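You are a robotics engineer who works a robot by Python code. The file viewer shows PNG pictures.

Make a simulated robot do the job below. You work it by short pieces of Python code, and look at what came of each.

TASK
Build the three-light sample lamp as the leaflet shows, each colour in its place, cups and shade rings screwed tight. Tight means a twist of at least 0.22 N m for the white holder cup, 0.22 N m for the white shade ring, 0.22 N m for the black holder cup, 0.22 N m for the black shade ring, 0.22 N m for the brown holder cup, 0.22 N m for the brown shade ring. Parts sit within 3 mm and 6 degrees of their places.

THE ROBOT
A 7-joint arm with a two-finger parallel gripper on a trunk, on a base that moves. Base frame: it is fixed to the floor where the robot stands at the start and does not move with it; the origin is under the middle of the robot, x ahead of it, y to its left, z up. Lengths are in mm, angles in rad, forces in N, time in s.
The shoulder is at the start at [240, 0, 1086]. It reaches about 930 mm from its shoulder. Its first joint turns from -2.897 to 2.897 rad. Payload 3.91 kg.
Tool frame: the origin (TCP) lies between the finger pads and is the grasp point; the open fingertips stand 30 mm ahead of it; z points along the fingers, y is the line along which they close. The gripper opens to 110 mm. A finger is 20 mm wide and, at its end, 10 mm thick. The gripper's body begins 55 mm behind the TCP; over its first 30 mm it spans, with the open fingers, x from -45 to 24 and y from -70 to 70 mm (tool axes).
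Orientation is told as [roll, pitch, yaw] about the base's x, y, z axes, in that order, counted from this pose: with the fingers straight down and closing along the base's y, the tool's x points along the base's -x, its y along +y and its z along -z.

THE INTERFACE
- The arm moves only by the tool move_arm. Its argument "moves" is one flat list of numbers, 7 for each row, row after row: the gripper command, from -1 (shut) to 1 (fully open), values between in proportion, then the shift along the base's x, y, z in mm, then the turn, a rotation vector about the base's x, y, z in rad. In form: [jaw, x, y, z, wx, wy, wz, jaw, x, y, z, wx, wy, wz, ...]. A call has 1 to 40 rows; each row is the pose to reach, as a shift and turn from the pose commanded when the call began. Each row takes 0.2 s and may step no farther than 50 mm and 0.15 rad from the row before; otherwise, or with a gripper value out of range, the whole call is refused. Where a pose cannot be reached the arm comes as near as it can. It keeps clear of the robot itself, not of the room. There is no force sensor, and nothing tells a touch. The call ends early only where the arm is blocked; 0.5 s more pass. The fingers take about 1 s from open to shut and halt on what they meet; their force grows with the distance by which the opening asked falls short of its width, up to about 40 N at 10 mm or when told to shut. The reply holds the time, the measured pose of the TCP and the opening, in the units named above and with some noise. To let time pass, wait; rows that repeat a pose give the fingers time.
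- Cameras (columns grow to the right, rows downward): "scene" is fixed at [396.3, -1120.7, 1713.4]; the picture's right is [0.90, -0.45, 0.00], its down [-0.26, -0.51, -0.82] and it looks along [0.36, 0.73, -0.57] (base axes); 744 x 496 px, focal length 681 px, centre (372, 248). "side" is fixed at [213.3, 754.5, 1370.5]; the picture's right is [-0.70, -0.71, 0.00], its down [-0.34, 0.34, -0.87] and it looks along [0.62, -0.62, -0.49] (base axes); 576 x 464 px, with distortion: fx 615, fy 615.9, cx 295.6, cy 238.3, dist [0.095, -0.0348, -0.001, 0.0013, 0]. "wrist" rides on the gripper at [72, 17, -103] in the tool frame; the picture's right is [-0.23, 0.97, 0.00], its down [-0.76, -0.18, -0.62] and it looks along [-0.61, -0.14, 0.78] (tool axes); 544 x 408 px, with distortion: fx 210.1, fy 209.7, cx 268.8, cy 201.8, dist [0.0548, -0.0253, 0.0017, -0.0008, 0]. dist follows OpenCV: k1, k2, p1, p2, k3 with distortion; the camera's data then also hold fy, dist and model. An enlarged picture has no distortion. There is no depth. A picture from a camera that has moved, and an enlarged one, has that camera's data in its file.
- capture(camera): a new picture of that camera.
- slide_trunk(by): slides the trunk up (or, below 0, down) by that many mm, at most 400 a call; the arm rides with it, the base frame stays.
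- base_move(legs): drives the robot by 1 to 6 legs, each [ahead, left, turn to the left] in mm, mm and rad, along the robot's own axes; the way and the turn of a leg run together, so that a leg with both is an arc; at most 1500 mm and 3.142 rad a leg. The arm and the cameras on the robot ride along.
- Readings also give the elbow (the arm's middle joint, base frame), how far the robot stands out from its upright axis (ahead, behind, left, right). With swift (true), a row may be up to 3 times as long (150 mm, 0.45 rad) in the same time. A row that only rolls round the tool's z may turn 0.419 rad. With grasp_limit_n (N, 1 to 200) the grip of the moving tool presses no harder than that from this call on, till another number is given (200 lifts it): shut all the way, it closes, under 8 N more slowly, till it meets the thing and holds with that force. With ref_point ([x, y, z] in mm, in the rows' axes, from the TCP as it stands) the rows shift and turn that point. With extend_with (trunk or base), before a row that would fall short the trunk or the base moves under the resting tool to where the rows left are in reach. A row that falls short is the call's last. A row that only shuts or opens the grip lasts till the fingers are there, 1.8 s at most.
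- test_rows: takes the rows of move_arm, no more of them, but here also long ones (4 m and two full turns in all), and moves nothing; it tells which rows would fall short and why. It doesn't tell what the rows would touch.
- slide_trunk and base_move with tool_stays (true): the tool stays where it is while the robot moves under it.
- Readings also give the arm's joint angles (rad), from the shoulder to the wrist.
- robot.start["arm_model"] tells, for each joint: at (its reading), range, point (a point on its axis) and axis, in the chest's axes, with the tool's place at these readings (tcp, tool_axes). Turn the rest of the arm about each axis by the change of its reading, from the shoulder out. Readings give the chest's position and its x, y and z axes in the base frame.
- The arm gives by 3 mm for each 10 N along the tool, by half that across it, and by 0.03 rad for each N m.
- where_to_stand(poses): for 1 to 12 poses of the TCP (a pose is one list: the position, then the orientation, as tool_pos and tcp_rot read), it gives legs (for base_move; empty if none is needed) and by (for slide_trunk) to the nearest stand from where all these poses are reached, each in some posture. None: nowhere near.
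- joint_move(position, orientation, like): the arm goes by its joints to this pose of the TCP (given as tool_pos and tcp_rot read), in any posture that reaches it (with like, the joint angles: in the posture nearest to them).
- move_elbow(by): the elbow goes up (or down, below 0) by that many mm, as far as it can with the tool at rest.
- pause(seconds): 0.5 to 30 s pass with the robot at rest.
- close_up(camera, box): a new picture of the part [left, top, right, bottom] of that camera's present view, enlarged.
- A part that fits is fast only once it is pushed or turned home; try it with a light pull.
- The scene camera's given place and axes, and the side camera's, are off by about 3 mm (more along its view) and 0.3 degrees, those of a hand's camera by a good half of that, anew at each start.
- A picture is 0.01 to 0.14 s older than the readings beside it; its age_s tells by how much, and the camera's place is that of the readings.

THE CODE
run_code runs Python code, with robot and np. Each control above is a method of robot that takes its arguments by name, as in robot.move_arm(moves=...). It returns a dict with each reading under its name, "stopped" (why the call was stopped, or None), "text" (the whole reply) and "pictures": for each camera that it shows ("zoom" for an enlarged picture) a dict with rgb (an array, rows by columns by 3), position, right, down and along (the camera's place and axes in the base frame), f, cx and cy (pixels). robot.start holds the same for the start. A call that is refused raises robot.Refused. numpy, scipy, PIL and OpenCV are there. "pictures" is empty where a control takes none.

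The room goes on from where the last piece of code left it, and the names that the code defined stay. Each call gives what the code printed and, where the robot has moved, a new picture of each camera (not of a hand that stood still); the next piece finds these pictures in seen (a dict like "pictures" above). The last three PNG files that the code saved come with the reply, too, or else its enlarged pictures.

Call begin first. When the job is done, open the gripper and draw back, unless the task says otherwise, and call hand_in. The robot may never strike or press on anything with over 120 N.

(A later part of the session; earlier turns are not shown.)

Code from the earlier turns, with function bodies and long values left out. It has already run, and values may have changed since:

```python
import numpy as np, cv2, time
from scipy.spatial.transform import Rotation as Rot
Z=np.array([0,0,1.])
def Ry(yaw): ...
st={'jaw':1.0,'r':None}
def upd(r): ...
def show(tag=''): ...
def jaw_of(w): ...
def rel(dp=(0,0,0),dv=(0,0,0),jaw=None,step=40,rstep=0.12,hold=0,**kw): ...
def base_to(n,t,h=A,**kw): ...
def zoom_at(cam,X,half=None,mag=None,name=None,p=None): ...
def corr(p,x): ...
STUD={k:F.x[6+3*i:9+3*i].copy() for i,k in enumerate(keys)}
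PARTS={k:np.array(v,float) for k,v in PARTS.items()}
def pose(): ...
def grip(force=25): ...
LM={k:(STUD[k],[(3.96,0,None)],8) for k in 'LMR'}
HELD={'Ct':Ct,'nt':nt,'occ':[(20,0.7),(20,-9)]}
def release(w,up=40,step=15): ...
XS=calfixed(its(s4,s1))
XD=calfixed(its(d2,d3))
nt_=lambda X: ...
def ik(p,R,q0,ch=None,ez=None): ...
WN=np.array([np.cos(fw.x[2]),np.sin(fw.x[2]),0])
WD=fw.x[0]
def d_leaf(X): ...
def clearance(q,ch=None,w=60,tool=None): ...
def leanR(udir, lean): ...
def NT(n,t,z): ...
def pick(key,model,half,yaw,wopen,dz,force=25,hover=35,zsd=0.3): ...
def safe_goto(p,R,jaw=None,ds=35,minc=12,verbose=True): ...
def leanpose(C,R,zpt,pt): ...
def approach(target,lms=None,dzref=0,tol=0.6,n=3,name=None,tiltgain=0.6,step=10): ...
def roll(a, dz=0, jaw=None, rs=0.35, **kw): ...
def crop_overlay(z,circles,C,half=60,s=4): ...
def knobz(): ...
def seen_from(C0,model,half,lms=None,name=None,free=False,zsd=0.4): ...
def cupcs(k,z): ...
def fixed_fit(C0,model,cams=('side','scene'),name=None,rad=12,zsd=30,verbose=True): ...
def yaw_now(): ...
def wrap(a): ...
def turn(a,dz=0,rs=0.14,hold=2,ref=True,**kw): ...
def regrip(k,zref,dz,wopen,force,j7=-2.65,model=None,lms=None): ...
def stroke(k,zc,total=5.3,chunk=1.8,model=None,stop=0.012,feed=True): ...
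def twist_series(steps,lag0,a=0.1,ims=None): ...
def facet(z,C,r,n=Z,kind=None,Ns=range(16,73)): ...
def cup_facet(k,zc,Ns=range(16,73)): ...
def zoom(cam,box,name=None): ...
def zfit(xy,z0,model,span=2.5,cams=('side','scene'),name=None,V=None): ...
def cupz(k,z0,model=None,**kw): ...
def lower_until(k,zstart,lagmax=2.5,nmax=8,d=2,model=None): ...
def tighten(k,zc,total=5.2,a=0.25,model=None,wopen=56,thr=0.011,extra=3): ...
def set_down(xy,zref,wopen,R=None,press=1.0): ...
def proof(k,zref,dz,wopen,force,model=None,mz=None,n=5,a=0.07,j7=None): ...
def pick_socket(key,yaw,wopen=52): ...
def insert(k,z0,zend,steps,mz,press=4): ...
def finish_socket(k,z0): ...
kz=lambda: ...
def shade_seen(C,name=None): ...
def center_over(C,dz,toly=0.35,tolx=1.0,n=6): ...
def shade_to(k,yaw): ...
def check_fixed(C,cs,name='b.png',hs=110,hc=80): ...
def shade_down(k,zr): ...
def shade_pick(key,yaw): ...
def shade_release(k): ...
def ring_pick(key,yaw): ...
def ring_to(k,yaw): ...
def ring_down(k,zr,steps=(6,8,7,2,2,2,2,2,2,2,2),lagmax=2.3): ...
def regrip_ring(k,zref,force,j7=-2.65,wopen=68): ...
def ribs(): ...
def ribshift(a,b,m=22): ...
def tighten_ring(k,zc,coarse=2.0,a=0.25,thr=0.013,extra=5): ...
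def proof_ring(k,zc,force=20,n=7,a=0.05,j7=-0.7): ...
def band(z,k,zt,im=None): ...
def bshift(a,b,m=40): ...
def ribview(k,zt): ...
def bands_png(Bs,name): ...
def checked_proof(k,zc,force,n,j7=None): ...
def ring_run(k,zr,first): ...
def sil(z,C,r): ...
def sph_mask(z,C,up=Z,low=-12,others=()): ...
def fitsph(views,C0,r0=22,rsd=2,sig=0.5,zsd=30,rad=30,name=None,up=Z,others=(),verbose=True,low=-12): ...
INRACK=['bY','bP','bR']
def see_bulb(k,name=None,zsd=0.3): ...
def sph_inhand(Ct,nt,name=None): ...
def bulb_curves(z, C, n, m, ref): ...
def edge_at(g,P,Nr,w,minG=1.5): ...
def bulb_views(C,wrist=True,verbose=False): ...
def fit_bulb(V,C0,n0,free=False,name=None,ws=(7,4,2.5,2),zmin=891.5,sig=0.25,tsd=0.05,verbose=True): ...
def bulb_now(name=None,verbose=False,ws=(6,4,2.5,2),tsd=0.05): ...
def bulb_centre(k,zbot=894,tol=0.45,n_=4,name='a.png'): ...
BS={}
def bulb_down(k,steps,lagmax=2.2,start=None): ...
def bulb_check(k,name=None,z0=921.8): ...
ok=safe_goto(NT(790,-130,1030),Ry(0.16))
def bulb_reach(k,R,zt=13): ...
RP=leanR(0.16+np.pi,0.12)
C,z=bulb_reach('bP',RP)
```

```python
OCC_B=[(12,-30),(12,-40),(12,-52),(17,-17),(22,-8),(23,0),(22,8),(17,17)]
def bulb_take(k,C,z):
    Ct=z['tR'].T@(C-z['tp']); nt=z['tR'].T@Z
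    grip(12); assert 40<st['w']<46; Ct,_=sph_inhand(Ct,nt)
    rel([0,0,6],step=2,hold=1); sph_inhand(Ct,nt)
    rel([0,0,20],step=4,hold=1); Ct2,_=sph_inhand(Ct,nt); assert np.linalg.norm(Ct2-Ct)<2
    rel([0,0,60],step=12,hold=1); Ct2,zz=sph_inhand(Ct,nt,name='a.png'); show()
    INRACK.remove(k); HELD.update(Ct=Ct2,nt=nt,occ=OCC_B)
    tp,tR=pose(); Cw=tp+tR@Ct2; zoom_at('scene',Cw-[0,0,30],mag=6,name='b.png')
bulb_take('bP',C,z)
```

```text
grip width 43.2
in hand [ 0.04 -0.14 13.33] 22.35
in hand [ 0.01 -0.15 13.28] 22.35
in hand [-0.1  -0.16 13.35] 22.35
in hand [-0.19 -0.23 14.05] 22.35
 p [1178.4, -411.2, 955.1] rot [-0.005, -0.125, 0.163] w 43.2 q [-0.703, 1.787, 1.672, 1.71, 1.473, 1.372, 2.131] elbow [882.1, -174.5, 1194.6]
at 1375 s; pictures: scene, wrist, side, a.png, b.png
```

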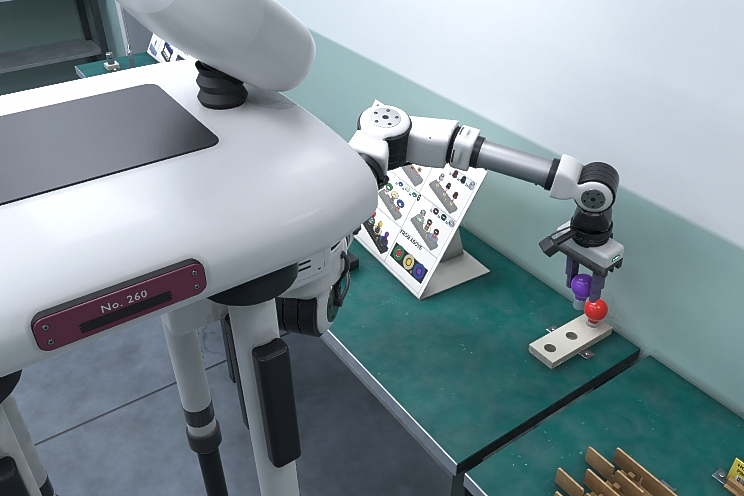

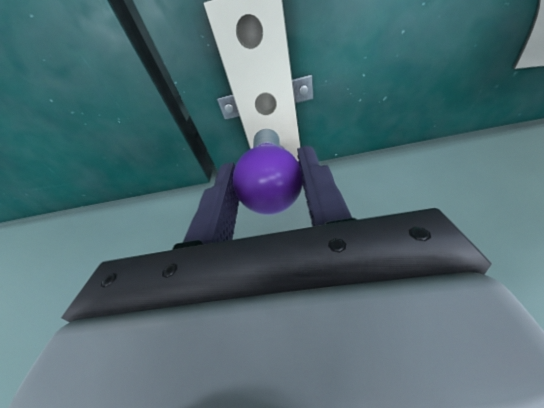

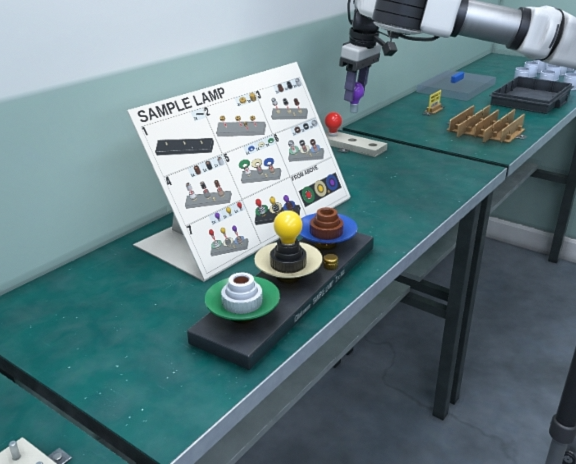

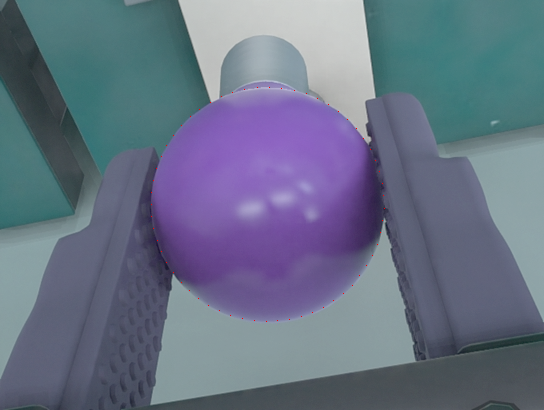

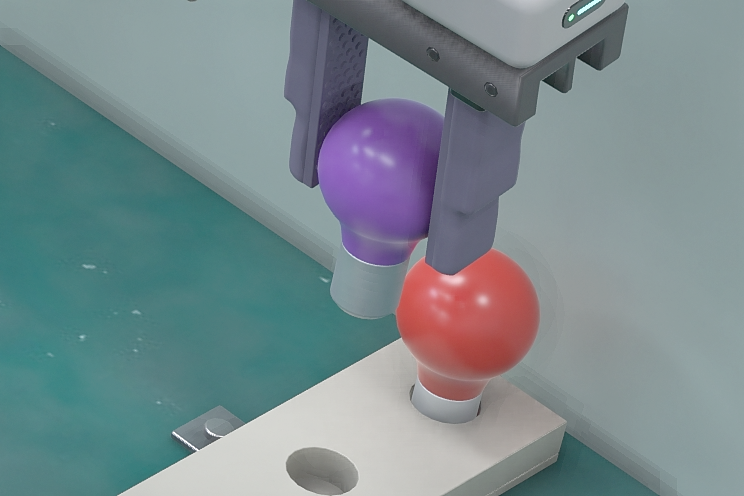

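```python
ok=safe_goto(NT(930,-520,1030),RP); assert ok
base_to(190,-500); base_to(180,-160); print(nt_(st['p']))
tp,tR=pose()
ok=safe_goto(np.r_[STUD['R'][:2],975]-RP@HELD['Ct'],RP); assert ok
C,n,tp,tR=bulb_now(name='b.png',verbose=True,ws=(10,7,4,2.5,2))
C,n=bulb_centre('R'); show()
```

```text
ok (('body', 192), ('j6', 230)) least [152, 85] elbow [ 727.2 -204.9 1246.9] q [-1.157  1.901  1.37   2.297  1.307  1.45   1.96 ]
base [263.6, -467.0, 0.149]
base [202.4, -134.5, 0.154]
[ 784.  -181.2 1029.1]
ok (('fing', 156), ('j6', 306)) least [156, 306] elbow [ 554.5  161.6 1206.7] q [-1.267  1.796  1.508  2.096  1.435  1.433  2.292]
bulb [851.58  45.29 975.64] axis [-0.001  -0.0041] sd [0.191 0.199 0.187 0.003 0.003]  offs [0.1  0.24 0.32] med 0.29 [68, 61, 75]
cap end off by [ -0.13  -0.5  -30.14] tilt [-0.0037  0.001 ] in hand [ 0.16 -0.13 13.72]
no landmark
cap end off by [ 0.11 -0.23 -0.59] tilt [-0.0082  0.0013] in hand [-0.25 -0.49 13.46]
 p [849.2, 44.4, 958.8] rot [0.004, -0.121, 0.163] w 43.2 q [-1.26, 1.763, 1.571, 2.112, 1.497, 1.395, 2.274] elbow [525.1, 240.0, 1196.1]
at 1390 s; pictures: scene, wrist, side, b.png, a.png
```

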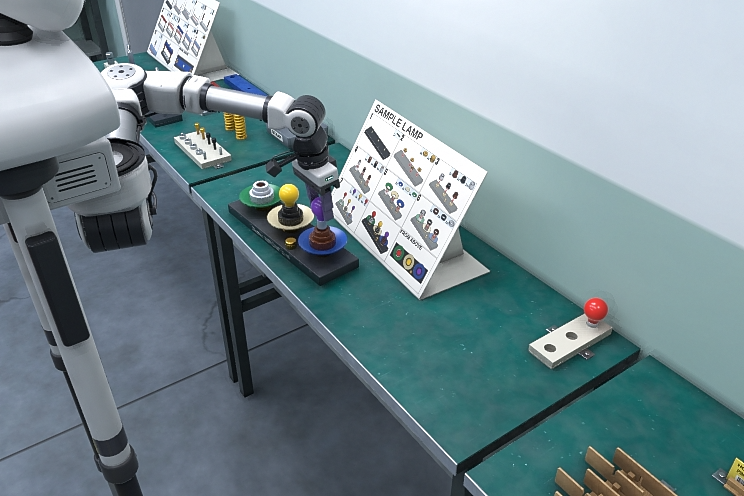

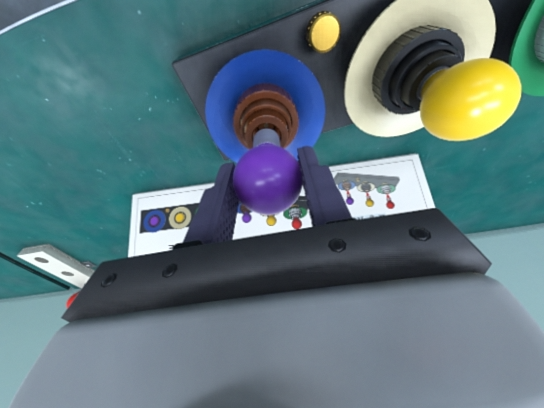

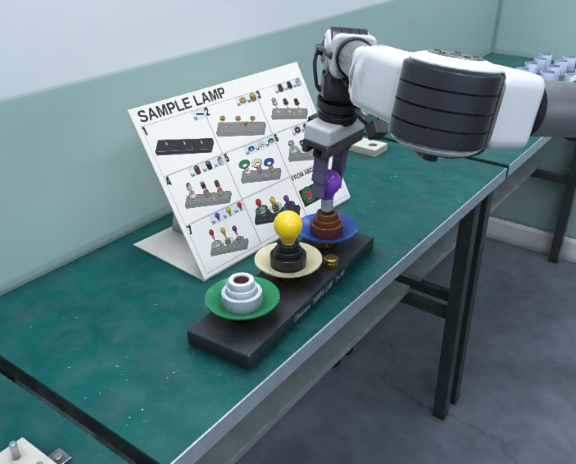

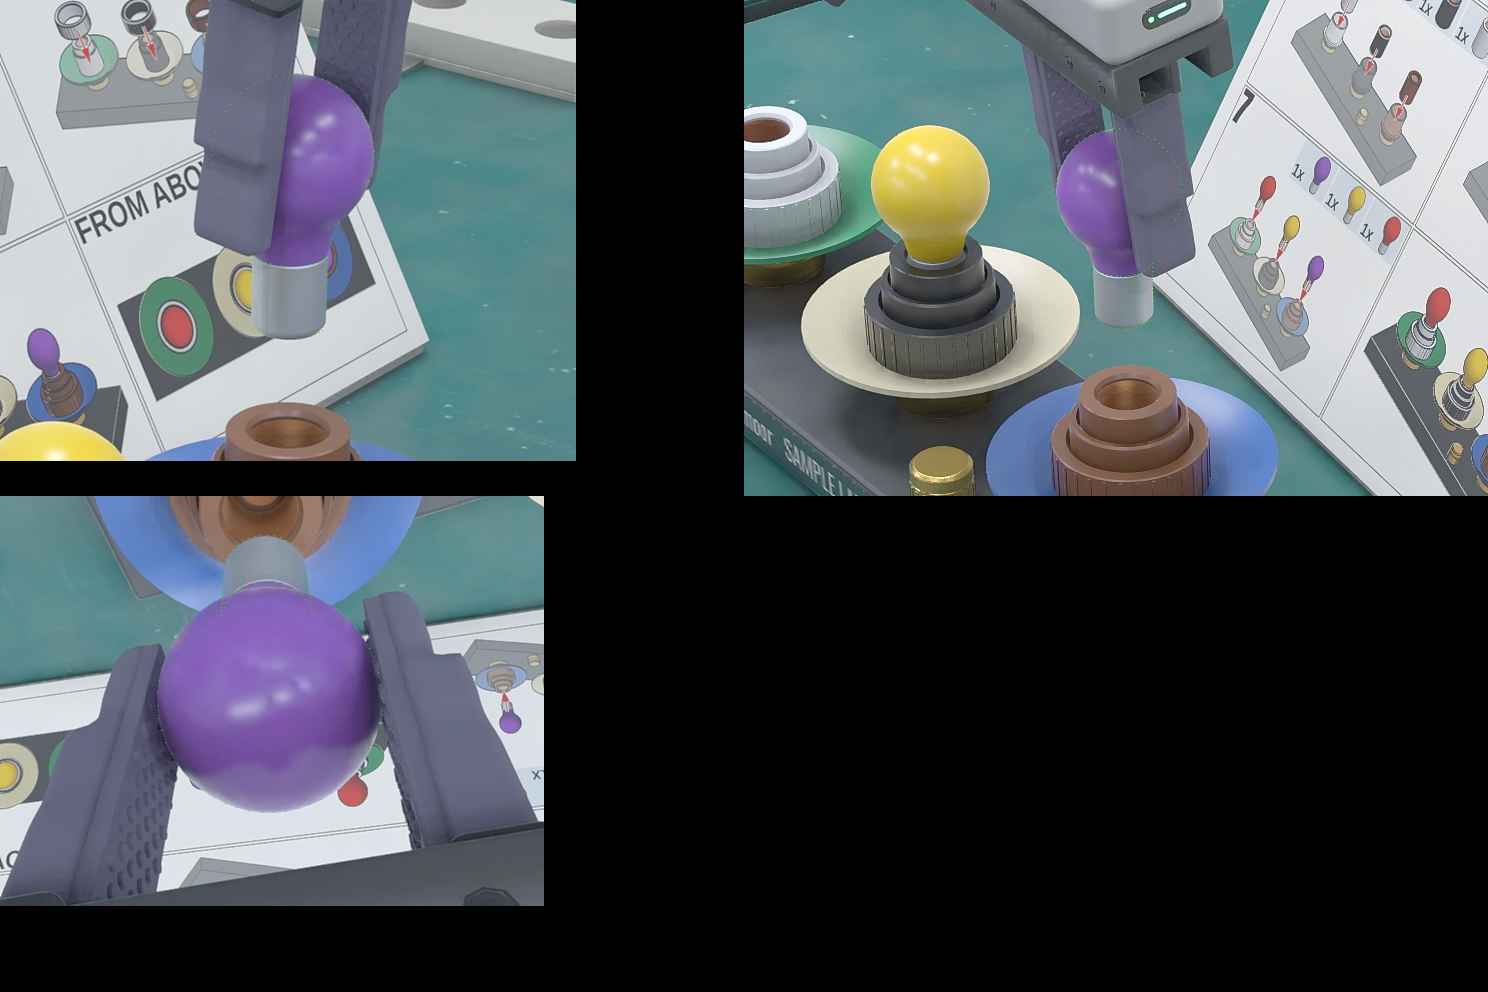

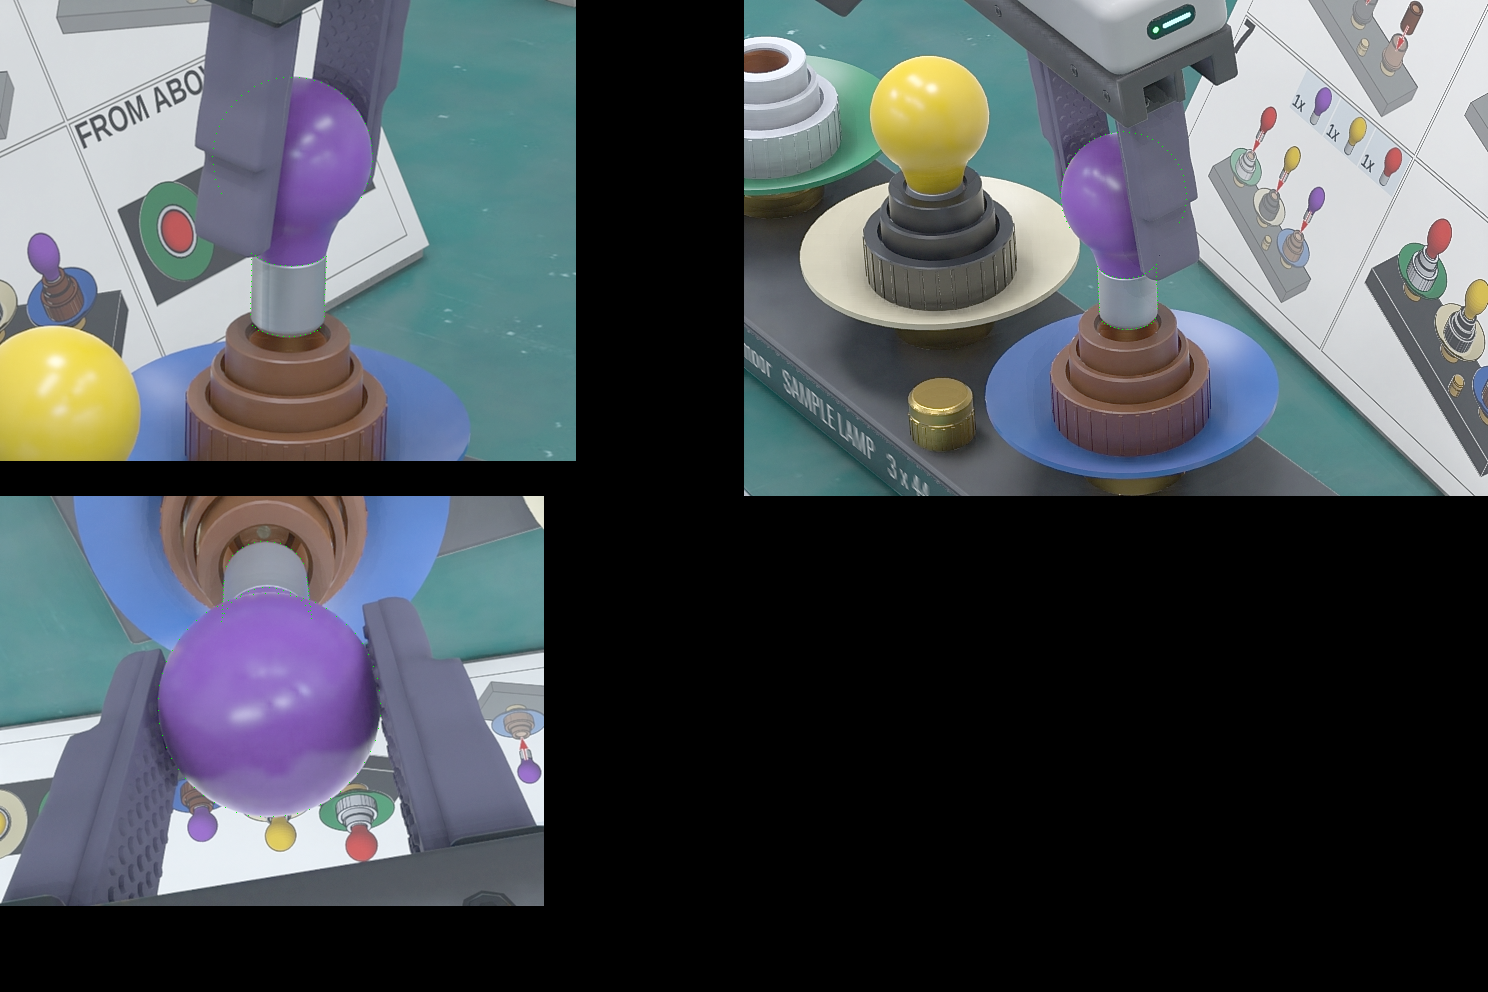

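```python
C=bulb_down('R',(4,3,4,4,3,2,2,2,1.5,1.5,1.2,1.0),start=C[2],lagmax=2.6); show()
if C[2]<922.6:
    lag=C[2]-BS['cmd']; C=bulb_down('R',(-lag,-1.5,-1.2),lagmax=9)
```

```text
cmd 942.1 globe [  0.25  -0.73 942.15] tilt [ 0.004 -0.007] lag 0.1 in hand [ 0.1 -0.1 13.7] w 43.2
  cmd 939.1 globe [  0.37  -0.67 939.26] tilt [ 0.004 -0.006] lag 0.2 in hand [ 0.3 -0.1 13.2] w 43.2
  cmd 935.1 globe [  0.43  -0.56 935.12] tilt [ 0.004 -0.007] lag 0.0 in hand [ 0.3 -0.1 13.2] w 43.2
no landmark
  cmd 931.1 globe [  0.37  -0.5  931.56] tilt [ 0.005 -0.007] lag 0.5 in hand [-0.  -0.2 14. ] w 43.2
  cmd 928.1 globe [  0.38  -0.58 928.38] tilt [ 0.005 -0.007] lag 0.3 in hand [ 0.1 -0.2 13.6] w 43.2
  cmd 926.1 globe [  0.25  -0.67 926.1 ] tilt [ 0.003 -0.007] lag 0.0 in hand [ 0.  -0.  13.5] w 43.2
no landmark
  cmd 924.1 globe [ -0.01  -0.32 923.63] tilt [ 0.    -0.007] lag -0.5 in hand [-0.1 -0.2 13.1] w 43.2
  cmd 922.1 globe [  0.32  -0.54 922.82] tilt [ 0.001 -0.007] lag 0.7 in hand [ 0.3 -0.1 13.5] w 43.2
no landmark
  cmd 920.6 globe [ -0.63  -0.01 922.  ] tilt [ 0.002 -0.006] lag 1.4 in hand [-0.3 -0.5 13.8] w 43.2
no landmark
  cmd 919.1 globe [ -0.78   0.03 922.01] tilt [ 0.    -0.004] lag 2.9 in hand [-0.3 -0.5 13.8] w 43.2
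 p [848.5, 45.6, 936.6] rot [-0.001, -0.122, 0.162] w 43.2 q [-1.257, 1.735, 1.623, 2.117, 1.55, 1.363, 2.264] elbow [529.2, 244.7, 1180.8]
no landmark
  cmd 922.0 globe [ -0.71   0.02 922.02] tilt [ 0.002 -0.004] lag 0.0 in hand [-0.3 -0.5 13.8] w 43.2
no landmark
  cmd 923.5 globe [ -0.52  -0.19 922.04] tilt [ 0.002 -0.004] lag -1.5 in hand [-0.1 -0.3 13.9] w 43.2
no landmark
  cmd 924.7 globe [ -0.54  -0.21 922.08] tilt [ 0.001 -0.004] lag -2.6 in hand [-0.1 -0.3 13.9] w 43.2
at 1402 s; pictures: scene, wrist, side, a.png
```

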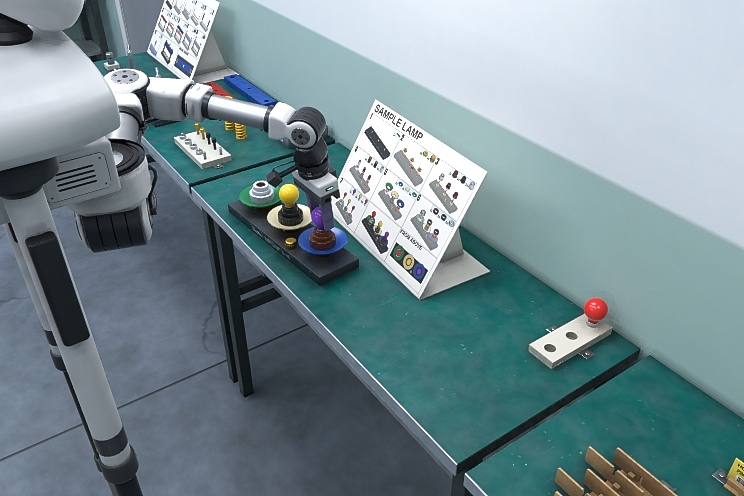

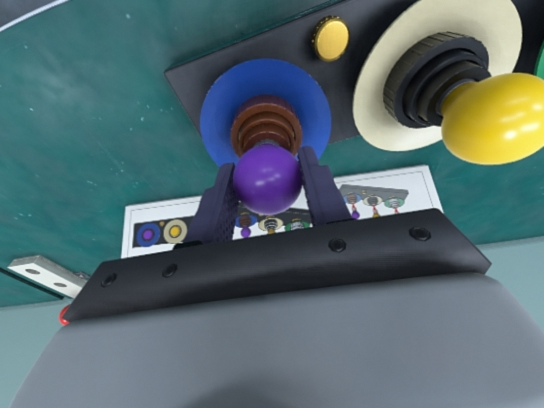

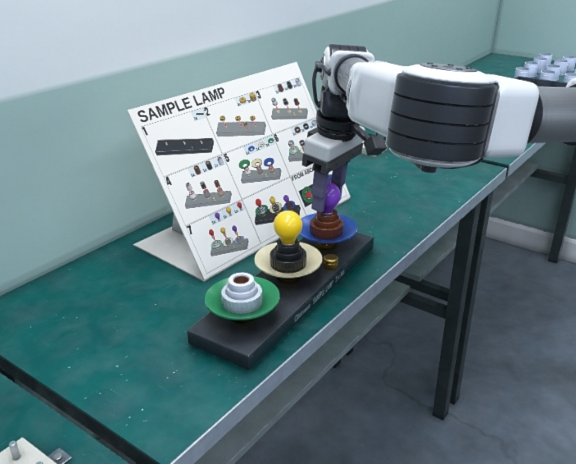

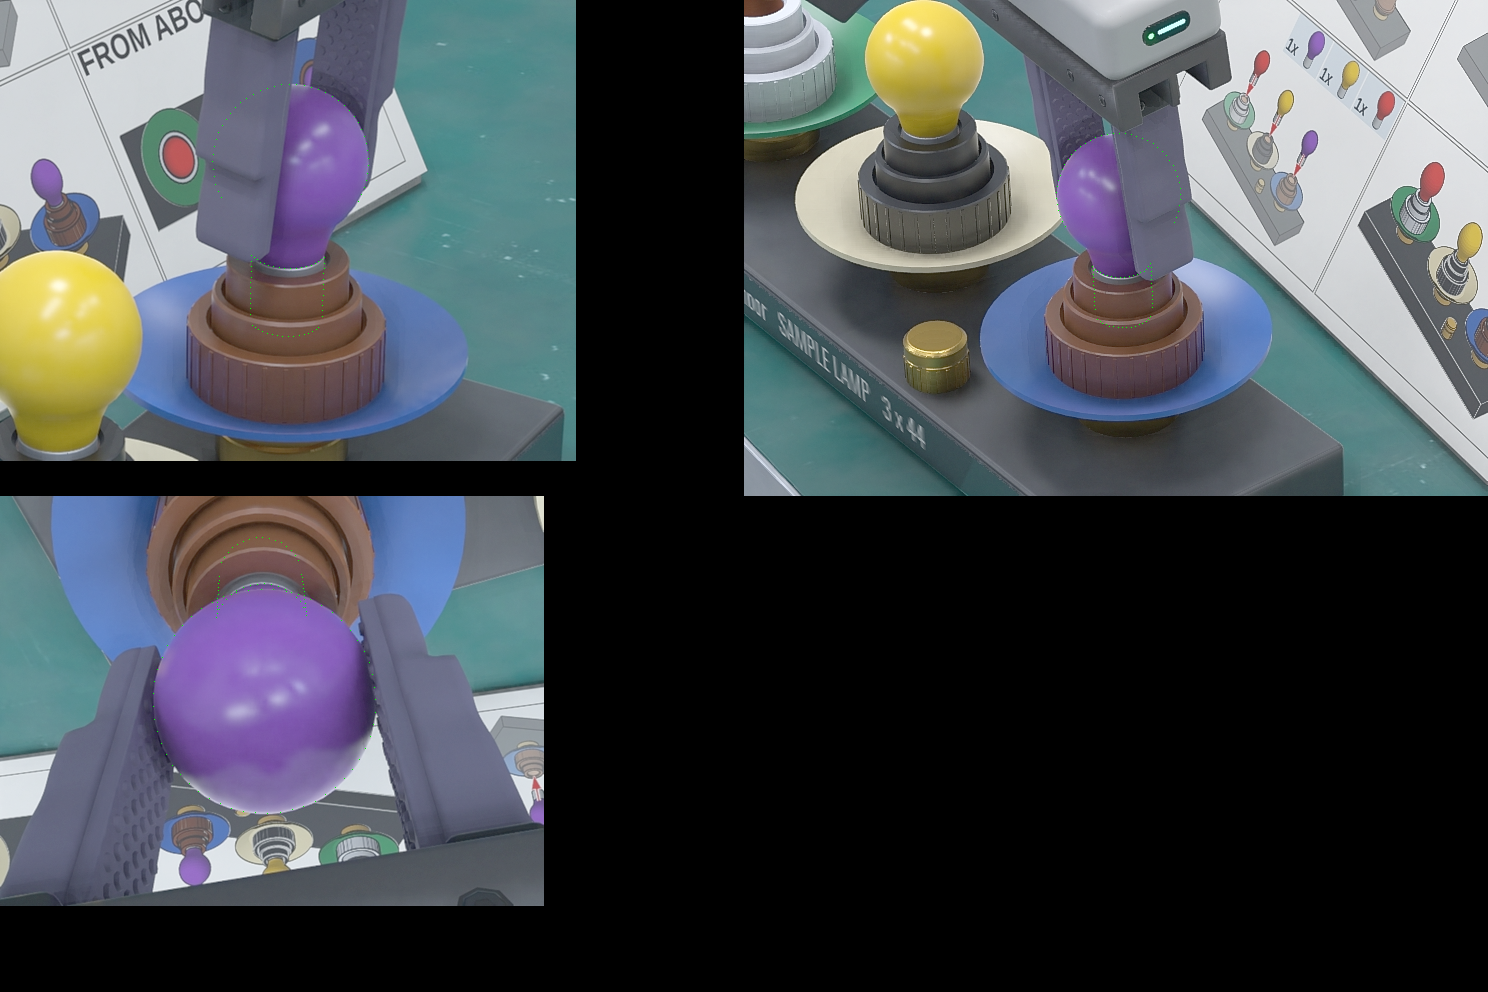

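```python
rel([0,0,-2.7],step=1.5,hold=2)
release(66,up=95); show()
bulb_check('R','a.png'); LM.pop('sR')
ok=safe_goto(NT(790,-170,1030),RP); assert ok
base_to(190,-500); base_to(320,-500); print(nt_(st['p']),st['r']['elbow'])
for lean in (0.15,0.2,0.25,0.3,0.35,0.4):
    R=leanR(0.16+np.pi,lean); out=[]
    for X in (PARTS['bR']-R[:,2]*13, PARTS['bR']-R[:,2]*13+[0,0,45]):
        q,e=ik(X,R,st['q']); out.append((clearance(q,w=66),round(e,2)))
    print(lean,out,np.round(q,2))
print(WD,WN)
```

```text
p [850.1, 44.6, 1030.9] rot [-0.001, -0.117, 0.164] w 65.8 q [-1.272, 1.843, 1.426, 2.068, 1.349, 1.484, 2.313] elbow [521.6, 236.9, 1225.8]
R globe [ -0.6   -0.05 921.89] tilt [ 0.003 -0.001]
ok (('fing', 222), ('j6', 363)) least [188, 321] elbow [ 578.8  139.6 1243.8] q [-1.176  1.895  1.377  2.279  1.309  1.452  2.004]
base [257.7, -472.1, 0.15]
base [384.7, -448.0, 0.152]
[ 928.2 -501.5 1028.9] [735.7, -89.7, 1247.8]
0.15 [((('elbow', 75), ('box', 1)), np.float64(0.0)), ((('elbow', 90), ('box', 1)), np.float64(0.0))] [-0.57  1.67  1.7   1.45  1.58  1.36  2.25]
0.2 [((('elbow', 77), ('box', 5)), np.float64(0.0)), ((('elbow', 92), ('box', 5)), np.float64(0.0))] [-0.59  1.67  1.7   1.5   1.62  1.32  2.21]
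0.25 [((('elbow', 80), ('box', 9)), np.float64(0.0)), ((('elbow', 95), ('box', 9)), np.float64(0.0))] [-0.61  1.68  1.71  1.55  1.67  1.29  2.17]
0.3 [((('elbow', 82), ('box', 13)), np.float64(0.0)), ((('elbow', 98), ('box', 13)), np.float64(0.0))] [-0.63  1.68  1.72  1.59  1.72  1.26  2.13]
0.35 [((('elbow', 84), ('box', 17)), np.float64(0.0)), ((('elbow', 100), ('box', 17)), np.float64(0.0))] [-0.65  1.68  1.72  1.63  1.78  1.23  2.08]
0.4 [((('elbow', 86), ('fing', 21)), np.float64(0.0)), ((('elbow', 103), ('fing', 21)), np.float64(0.0))] [-0.66  1.68  1.73  1.67  1.84  1.2   2.04]
1195.0378541729997 [0.9869 0.1611 0.    ]
at 1414 s; pictures: scene, wrist, side, a.png
```

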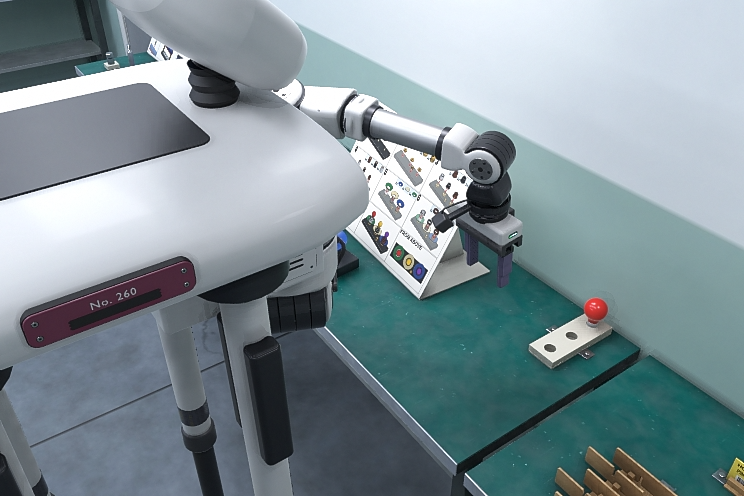

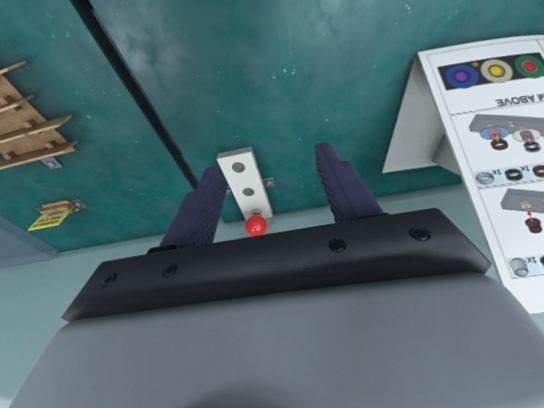

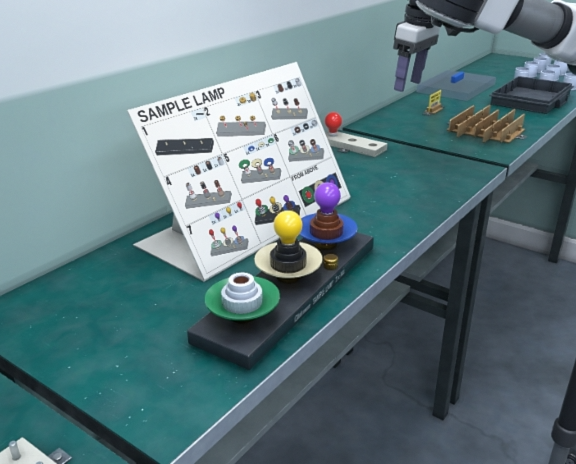

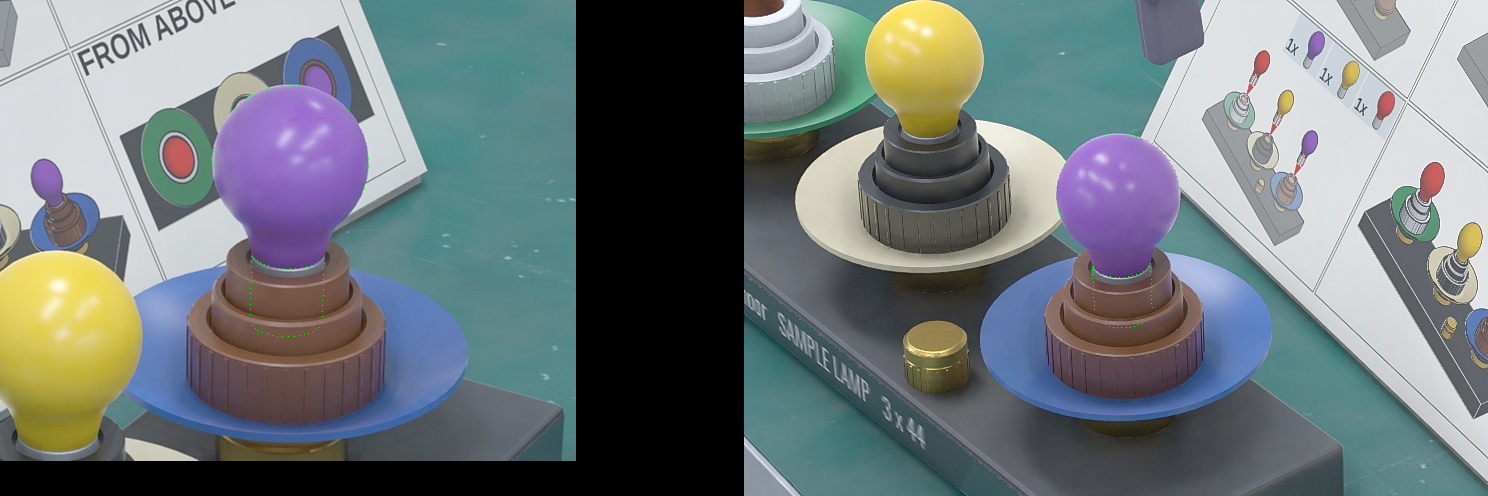

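```python
RR=leanR(0.16+np.pi,0.4)
upd(robot.move_elbow(by=20))
ok=safe_goto(NT(1060,-570,985),RR); assert ok
C,z=bulb_reach('bR',RR)
zoom_at('scene',PARTS['bR']+[0,0,50],mag=3.5,name='b.png'); zoom_at('side',PARTS['bR']+[0,0,50],mag=4,name='c.png')
```

```text
ok (('body', 184), ('fing', 125)) least [170, 125] elbow [ 808.2 -255.3 1225.7] q [-0.852  1.861  1.607  2.053  1.712  1.271  1.868]
ok (('elbow', 127), ('fing', 48)) least [127, 48] elbow [ 845.7 -288.8 1186. ] q [-0.707  1.761  1.731  1.78   1.782  1.196  1.984]
seen [1239.87 -400.98  855.41] r 22.33 in tool [-0.72 -0.81 84.04]
(('elbow', 108), ('fing', 33))
seen [1239.34 -401.06  855.06] r 22.29 in tool [-0.02  0.   44.52]
at the grasp (('elbow', 92), ('fing', 21))
seen [1239.6  -401.27  855.06] r 22.31 in tool [ 0.78  0.25 13.36]
 p [1235.4, -402.1, 867.5] rot [0.001, -0.406, 0.161] w 65.8 q [-0.642, 1.639, 1.819, 1.656, 1.902, 1.122, 2.0] elbow [897.9, -177.2, 1144.3]
(('elbow', 90), ('fing', 20))
at 1424 s; pictures: scene, wrist, side, a.png, b.png, c.png
```

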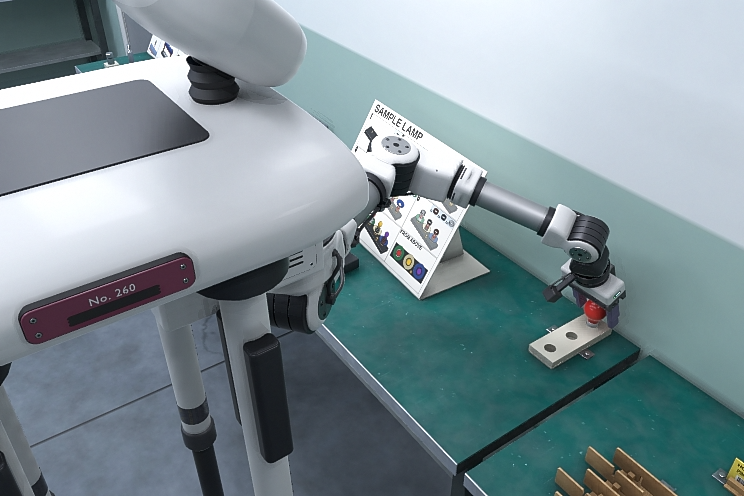

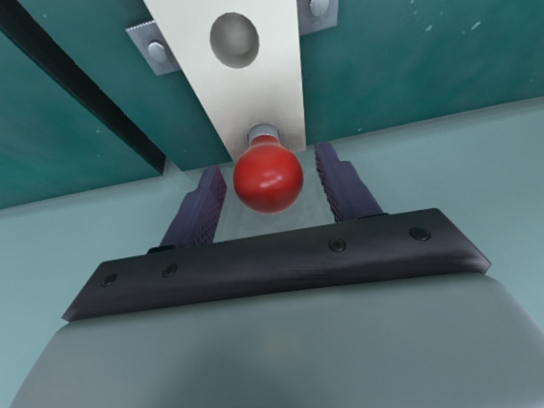

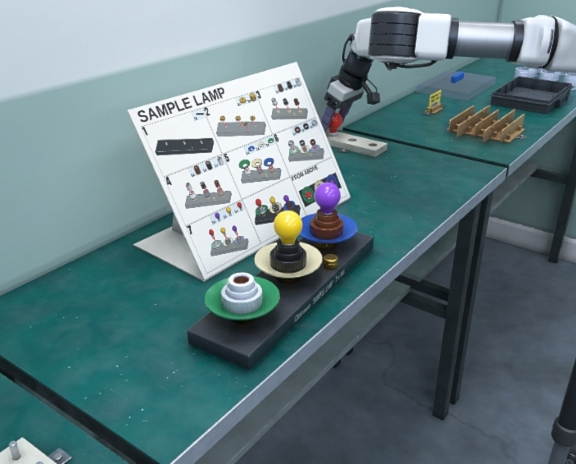

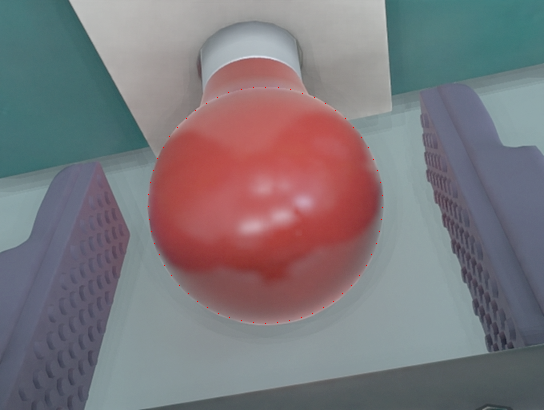

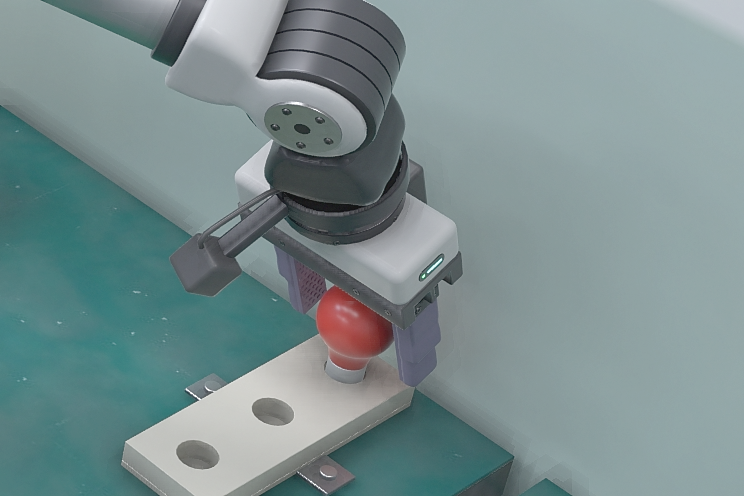

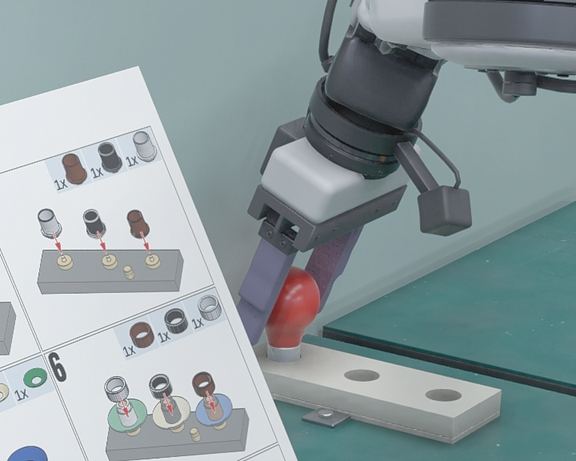

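```python
bulb_take('bR',C,z); print(clearance(st['q'],w=st['w']))
ok=safe_goto(NT(1060,-570,1000),RR); assert ok
ok=safe_goto(NT(970,-500,1045),RR); assert ok; show()
```

```text
grip width 42.7
in hand [ 0.65 -0.3  13.73] 22.35
in hand [ 0.62 -0.31 13.78] 22.35
in hand [ 0.6  -0.31 13.79] 22.35
in hand [ 0.39 -0.35 14.  ] 22.35
 p [1234.1, -401.4, 953.9] rot [0.001, -0.408, 0.161] w 42.7 q [-0.668, 1.758, 1.705, 1.681, 1.759, 1.211, 2.054] elbow [889.4, -175.9, 1190.6]
(('elbow', 124), ('fing', 21))
ok (('body', 184), ('fing', 124)) least [141, 46] elbow [ 809.2 -259.9 1234.6] q [-0.85   1.871  1.588  2.042  1.691  1.281  1.878]
ok (('fing', 167), ('fing', 213)) least [165, 146] elbow [ 703.5 -192.6 1252.3] q [-1.208  1.918  1.361  2.321  1.548  1.325  1.937]
 p [1031.0, -356.1, 1045.6] rot [0.0, -0.398, 0.161] w 42.7 q [-1.208, 1.918, 1.361, 2.321, 1.548, 1.325, 1.937] elbow [723.9, -89.6, 1252.3]
at 1438 s; pictures: scene, wrist, side, a.png, b.png
```

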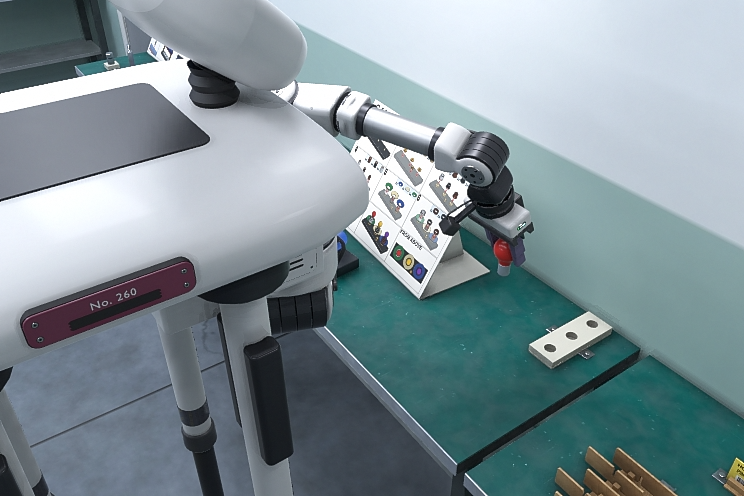

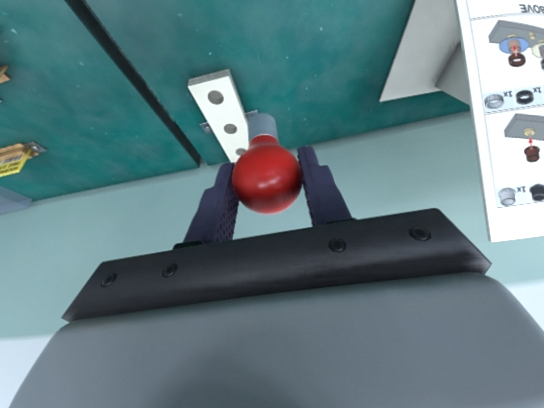

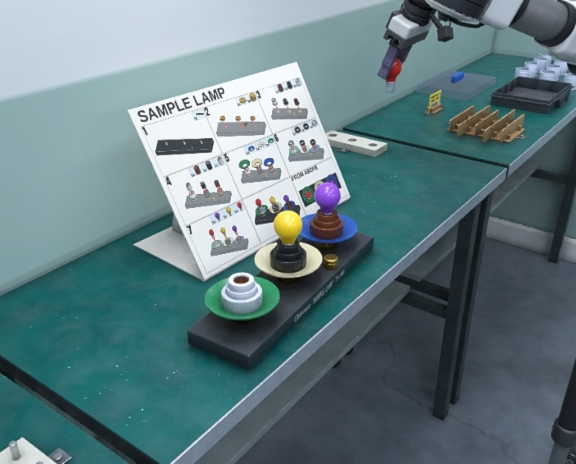

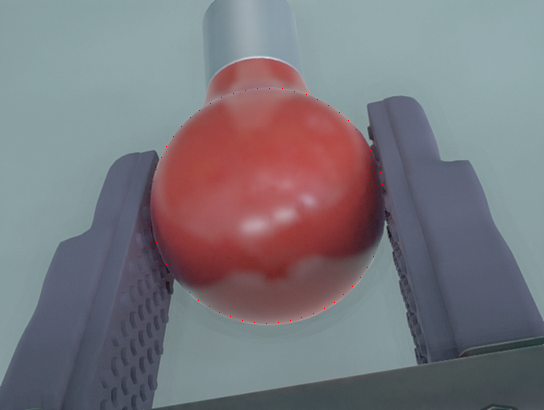

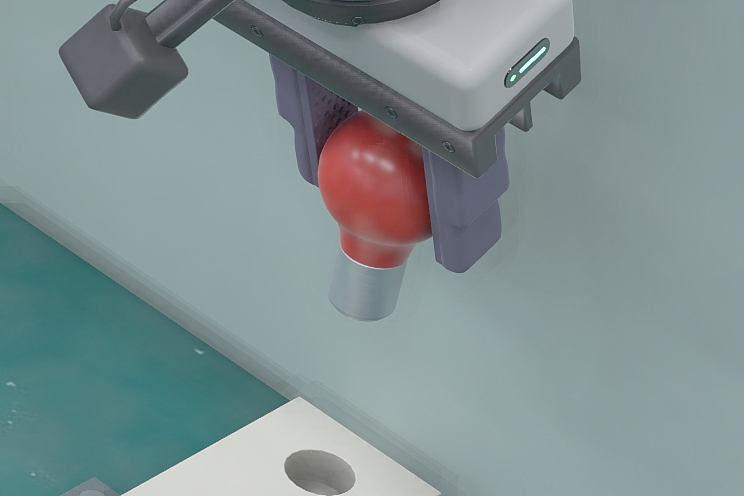

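```python
base_to(165,-500); base_to(165,-110); print(nt_(st['p']))
ok=safe_goto(np.r_[STUD['L'][:2],1034]-RR@HELD['Ct'],RR); assert ok
ok=safe_goto(np.r_[STUD['L'][:2],975]-RR@HELD['Ct'],RR); assert ok
C,n,tp,tR=bulb_now(name='b.png',verbose=True,ws=(10,7,4,2.5,2))
C,n=bulb_centre('L'); show()
```

```text
base [234.8, -470.4, 0.153]
base [176.7, -82.5, 0.156]
[ 818.8 -110.1 1045.2]
ok (('fing', 216), ('fing', 351)) least [203, 351] elbow [ 396.7  249.6 1183.5] q [-1.691  1.717  1.363  1.995  1.48   1.323  2.791]
ok (('fing', 187), ('fing', 351)) least [187, 351] elbow [ 391.9  256.6 1153.3] q [-1.702  1.649  1.475  2.046  1.602  1.244  2.772]
bulb [791.18 286.05 975.88] axis [ 0.0061 -0.0044] sd [0.213 0.197 0.185 0.004 0.003]  offs [0.14 0.09 0.2 ] med 0.28 [61, 70, 70]
cap end off by [  1.8    1.48 -30.35] tilt [-0.0053 -0.0064] in hand [ 0.59 -0.19 13.16]
cap end off by [-0.32  0.41  0.45] tilt [-0.0028 -0.0032] in hand [ 0.83 -0.03 12.67]
cap end off by [-0.29  0.37  0.28] tilt [-0.0027 -0.0029] in hand [ 0.82 -0.02 12.66]
cap end off by [ 0.28 -1.09  0.26] tilt [-0.0022 -0.0026] in hand [ 0.73 -0.02 12.79]
 p [788.4, 288.7, 957.1] rot [0.004, -0.404, 0.151] w 42.7 q [-1.7, 1.614, 1.536, 2.044, 1.663, 1.206, 2.77] elbow [351.2, 311.2, 1138.9]
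at 1455 s; pictures: scene, wrist, side, b.png, a.png
```

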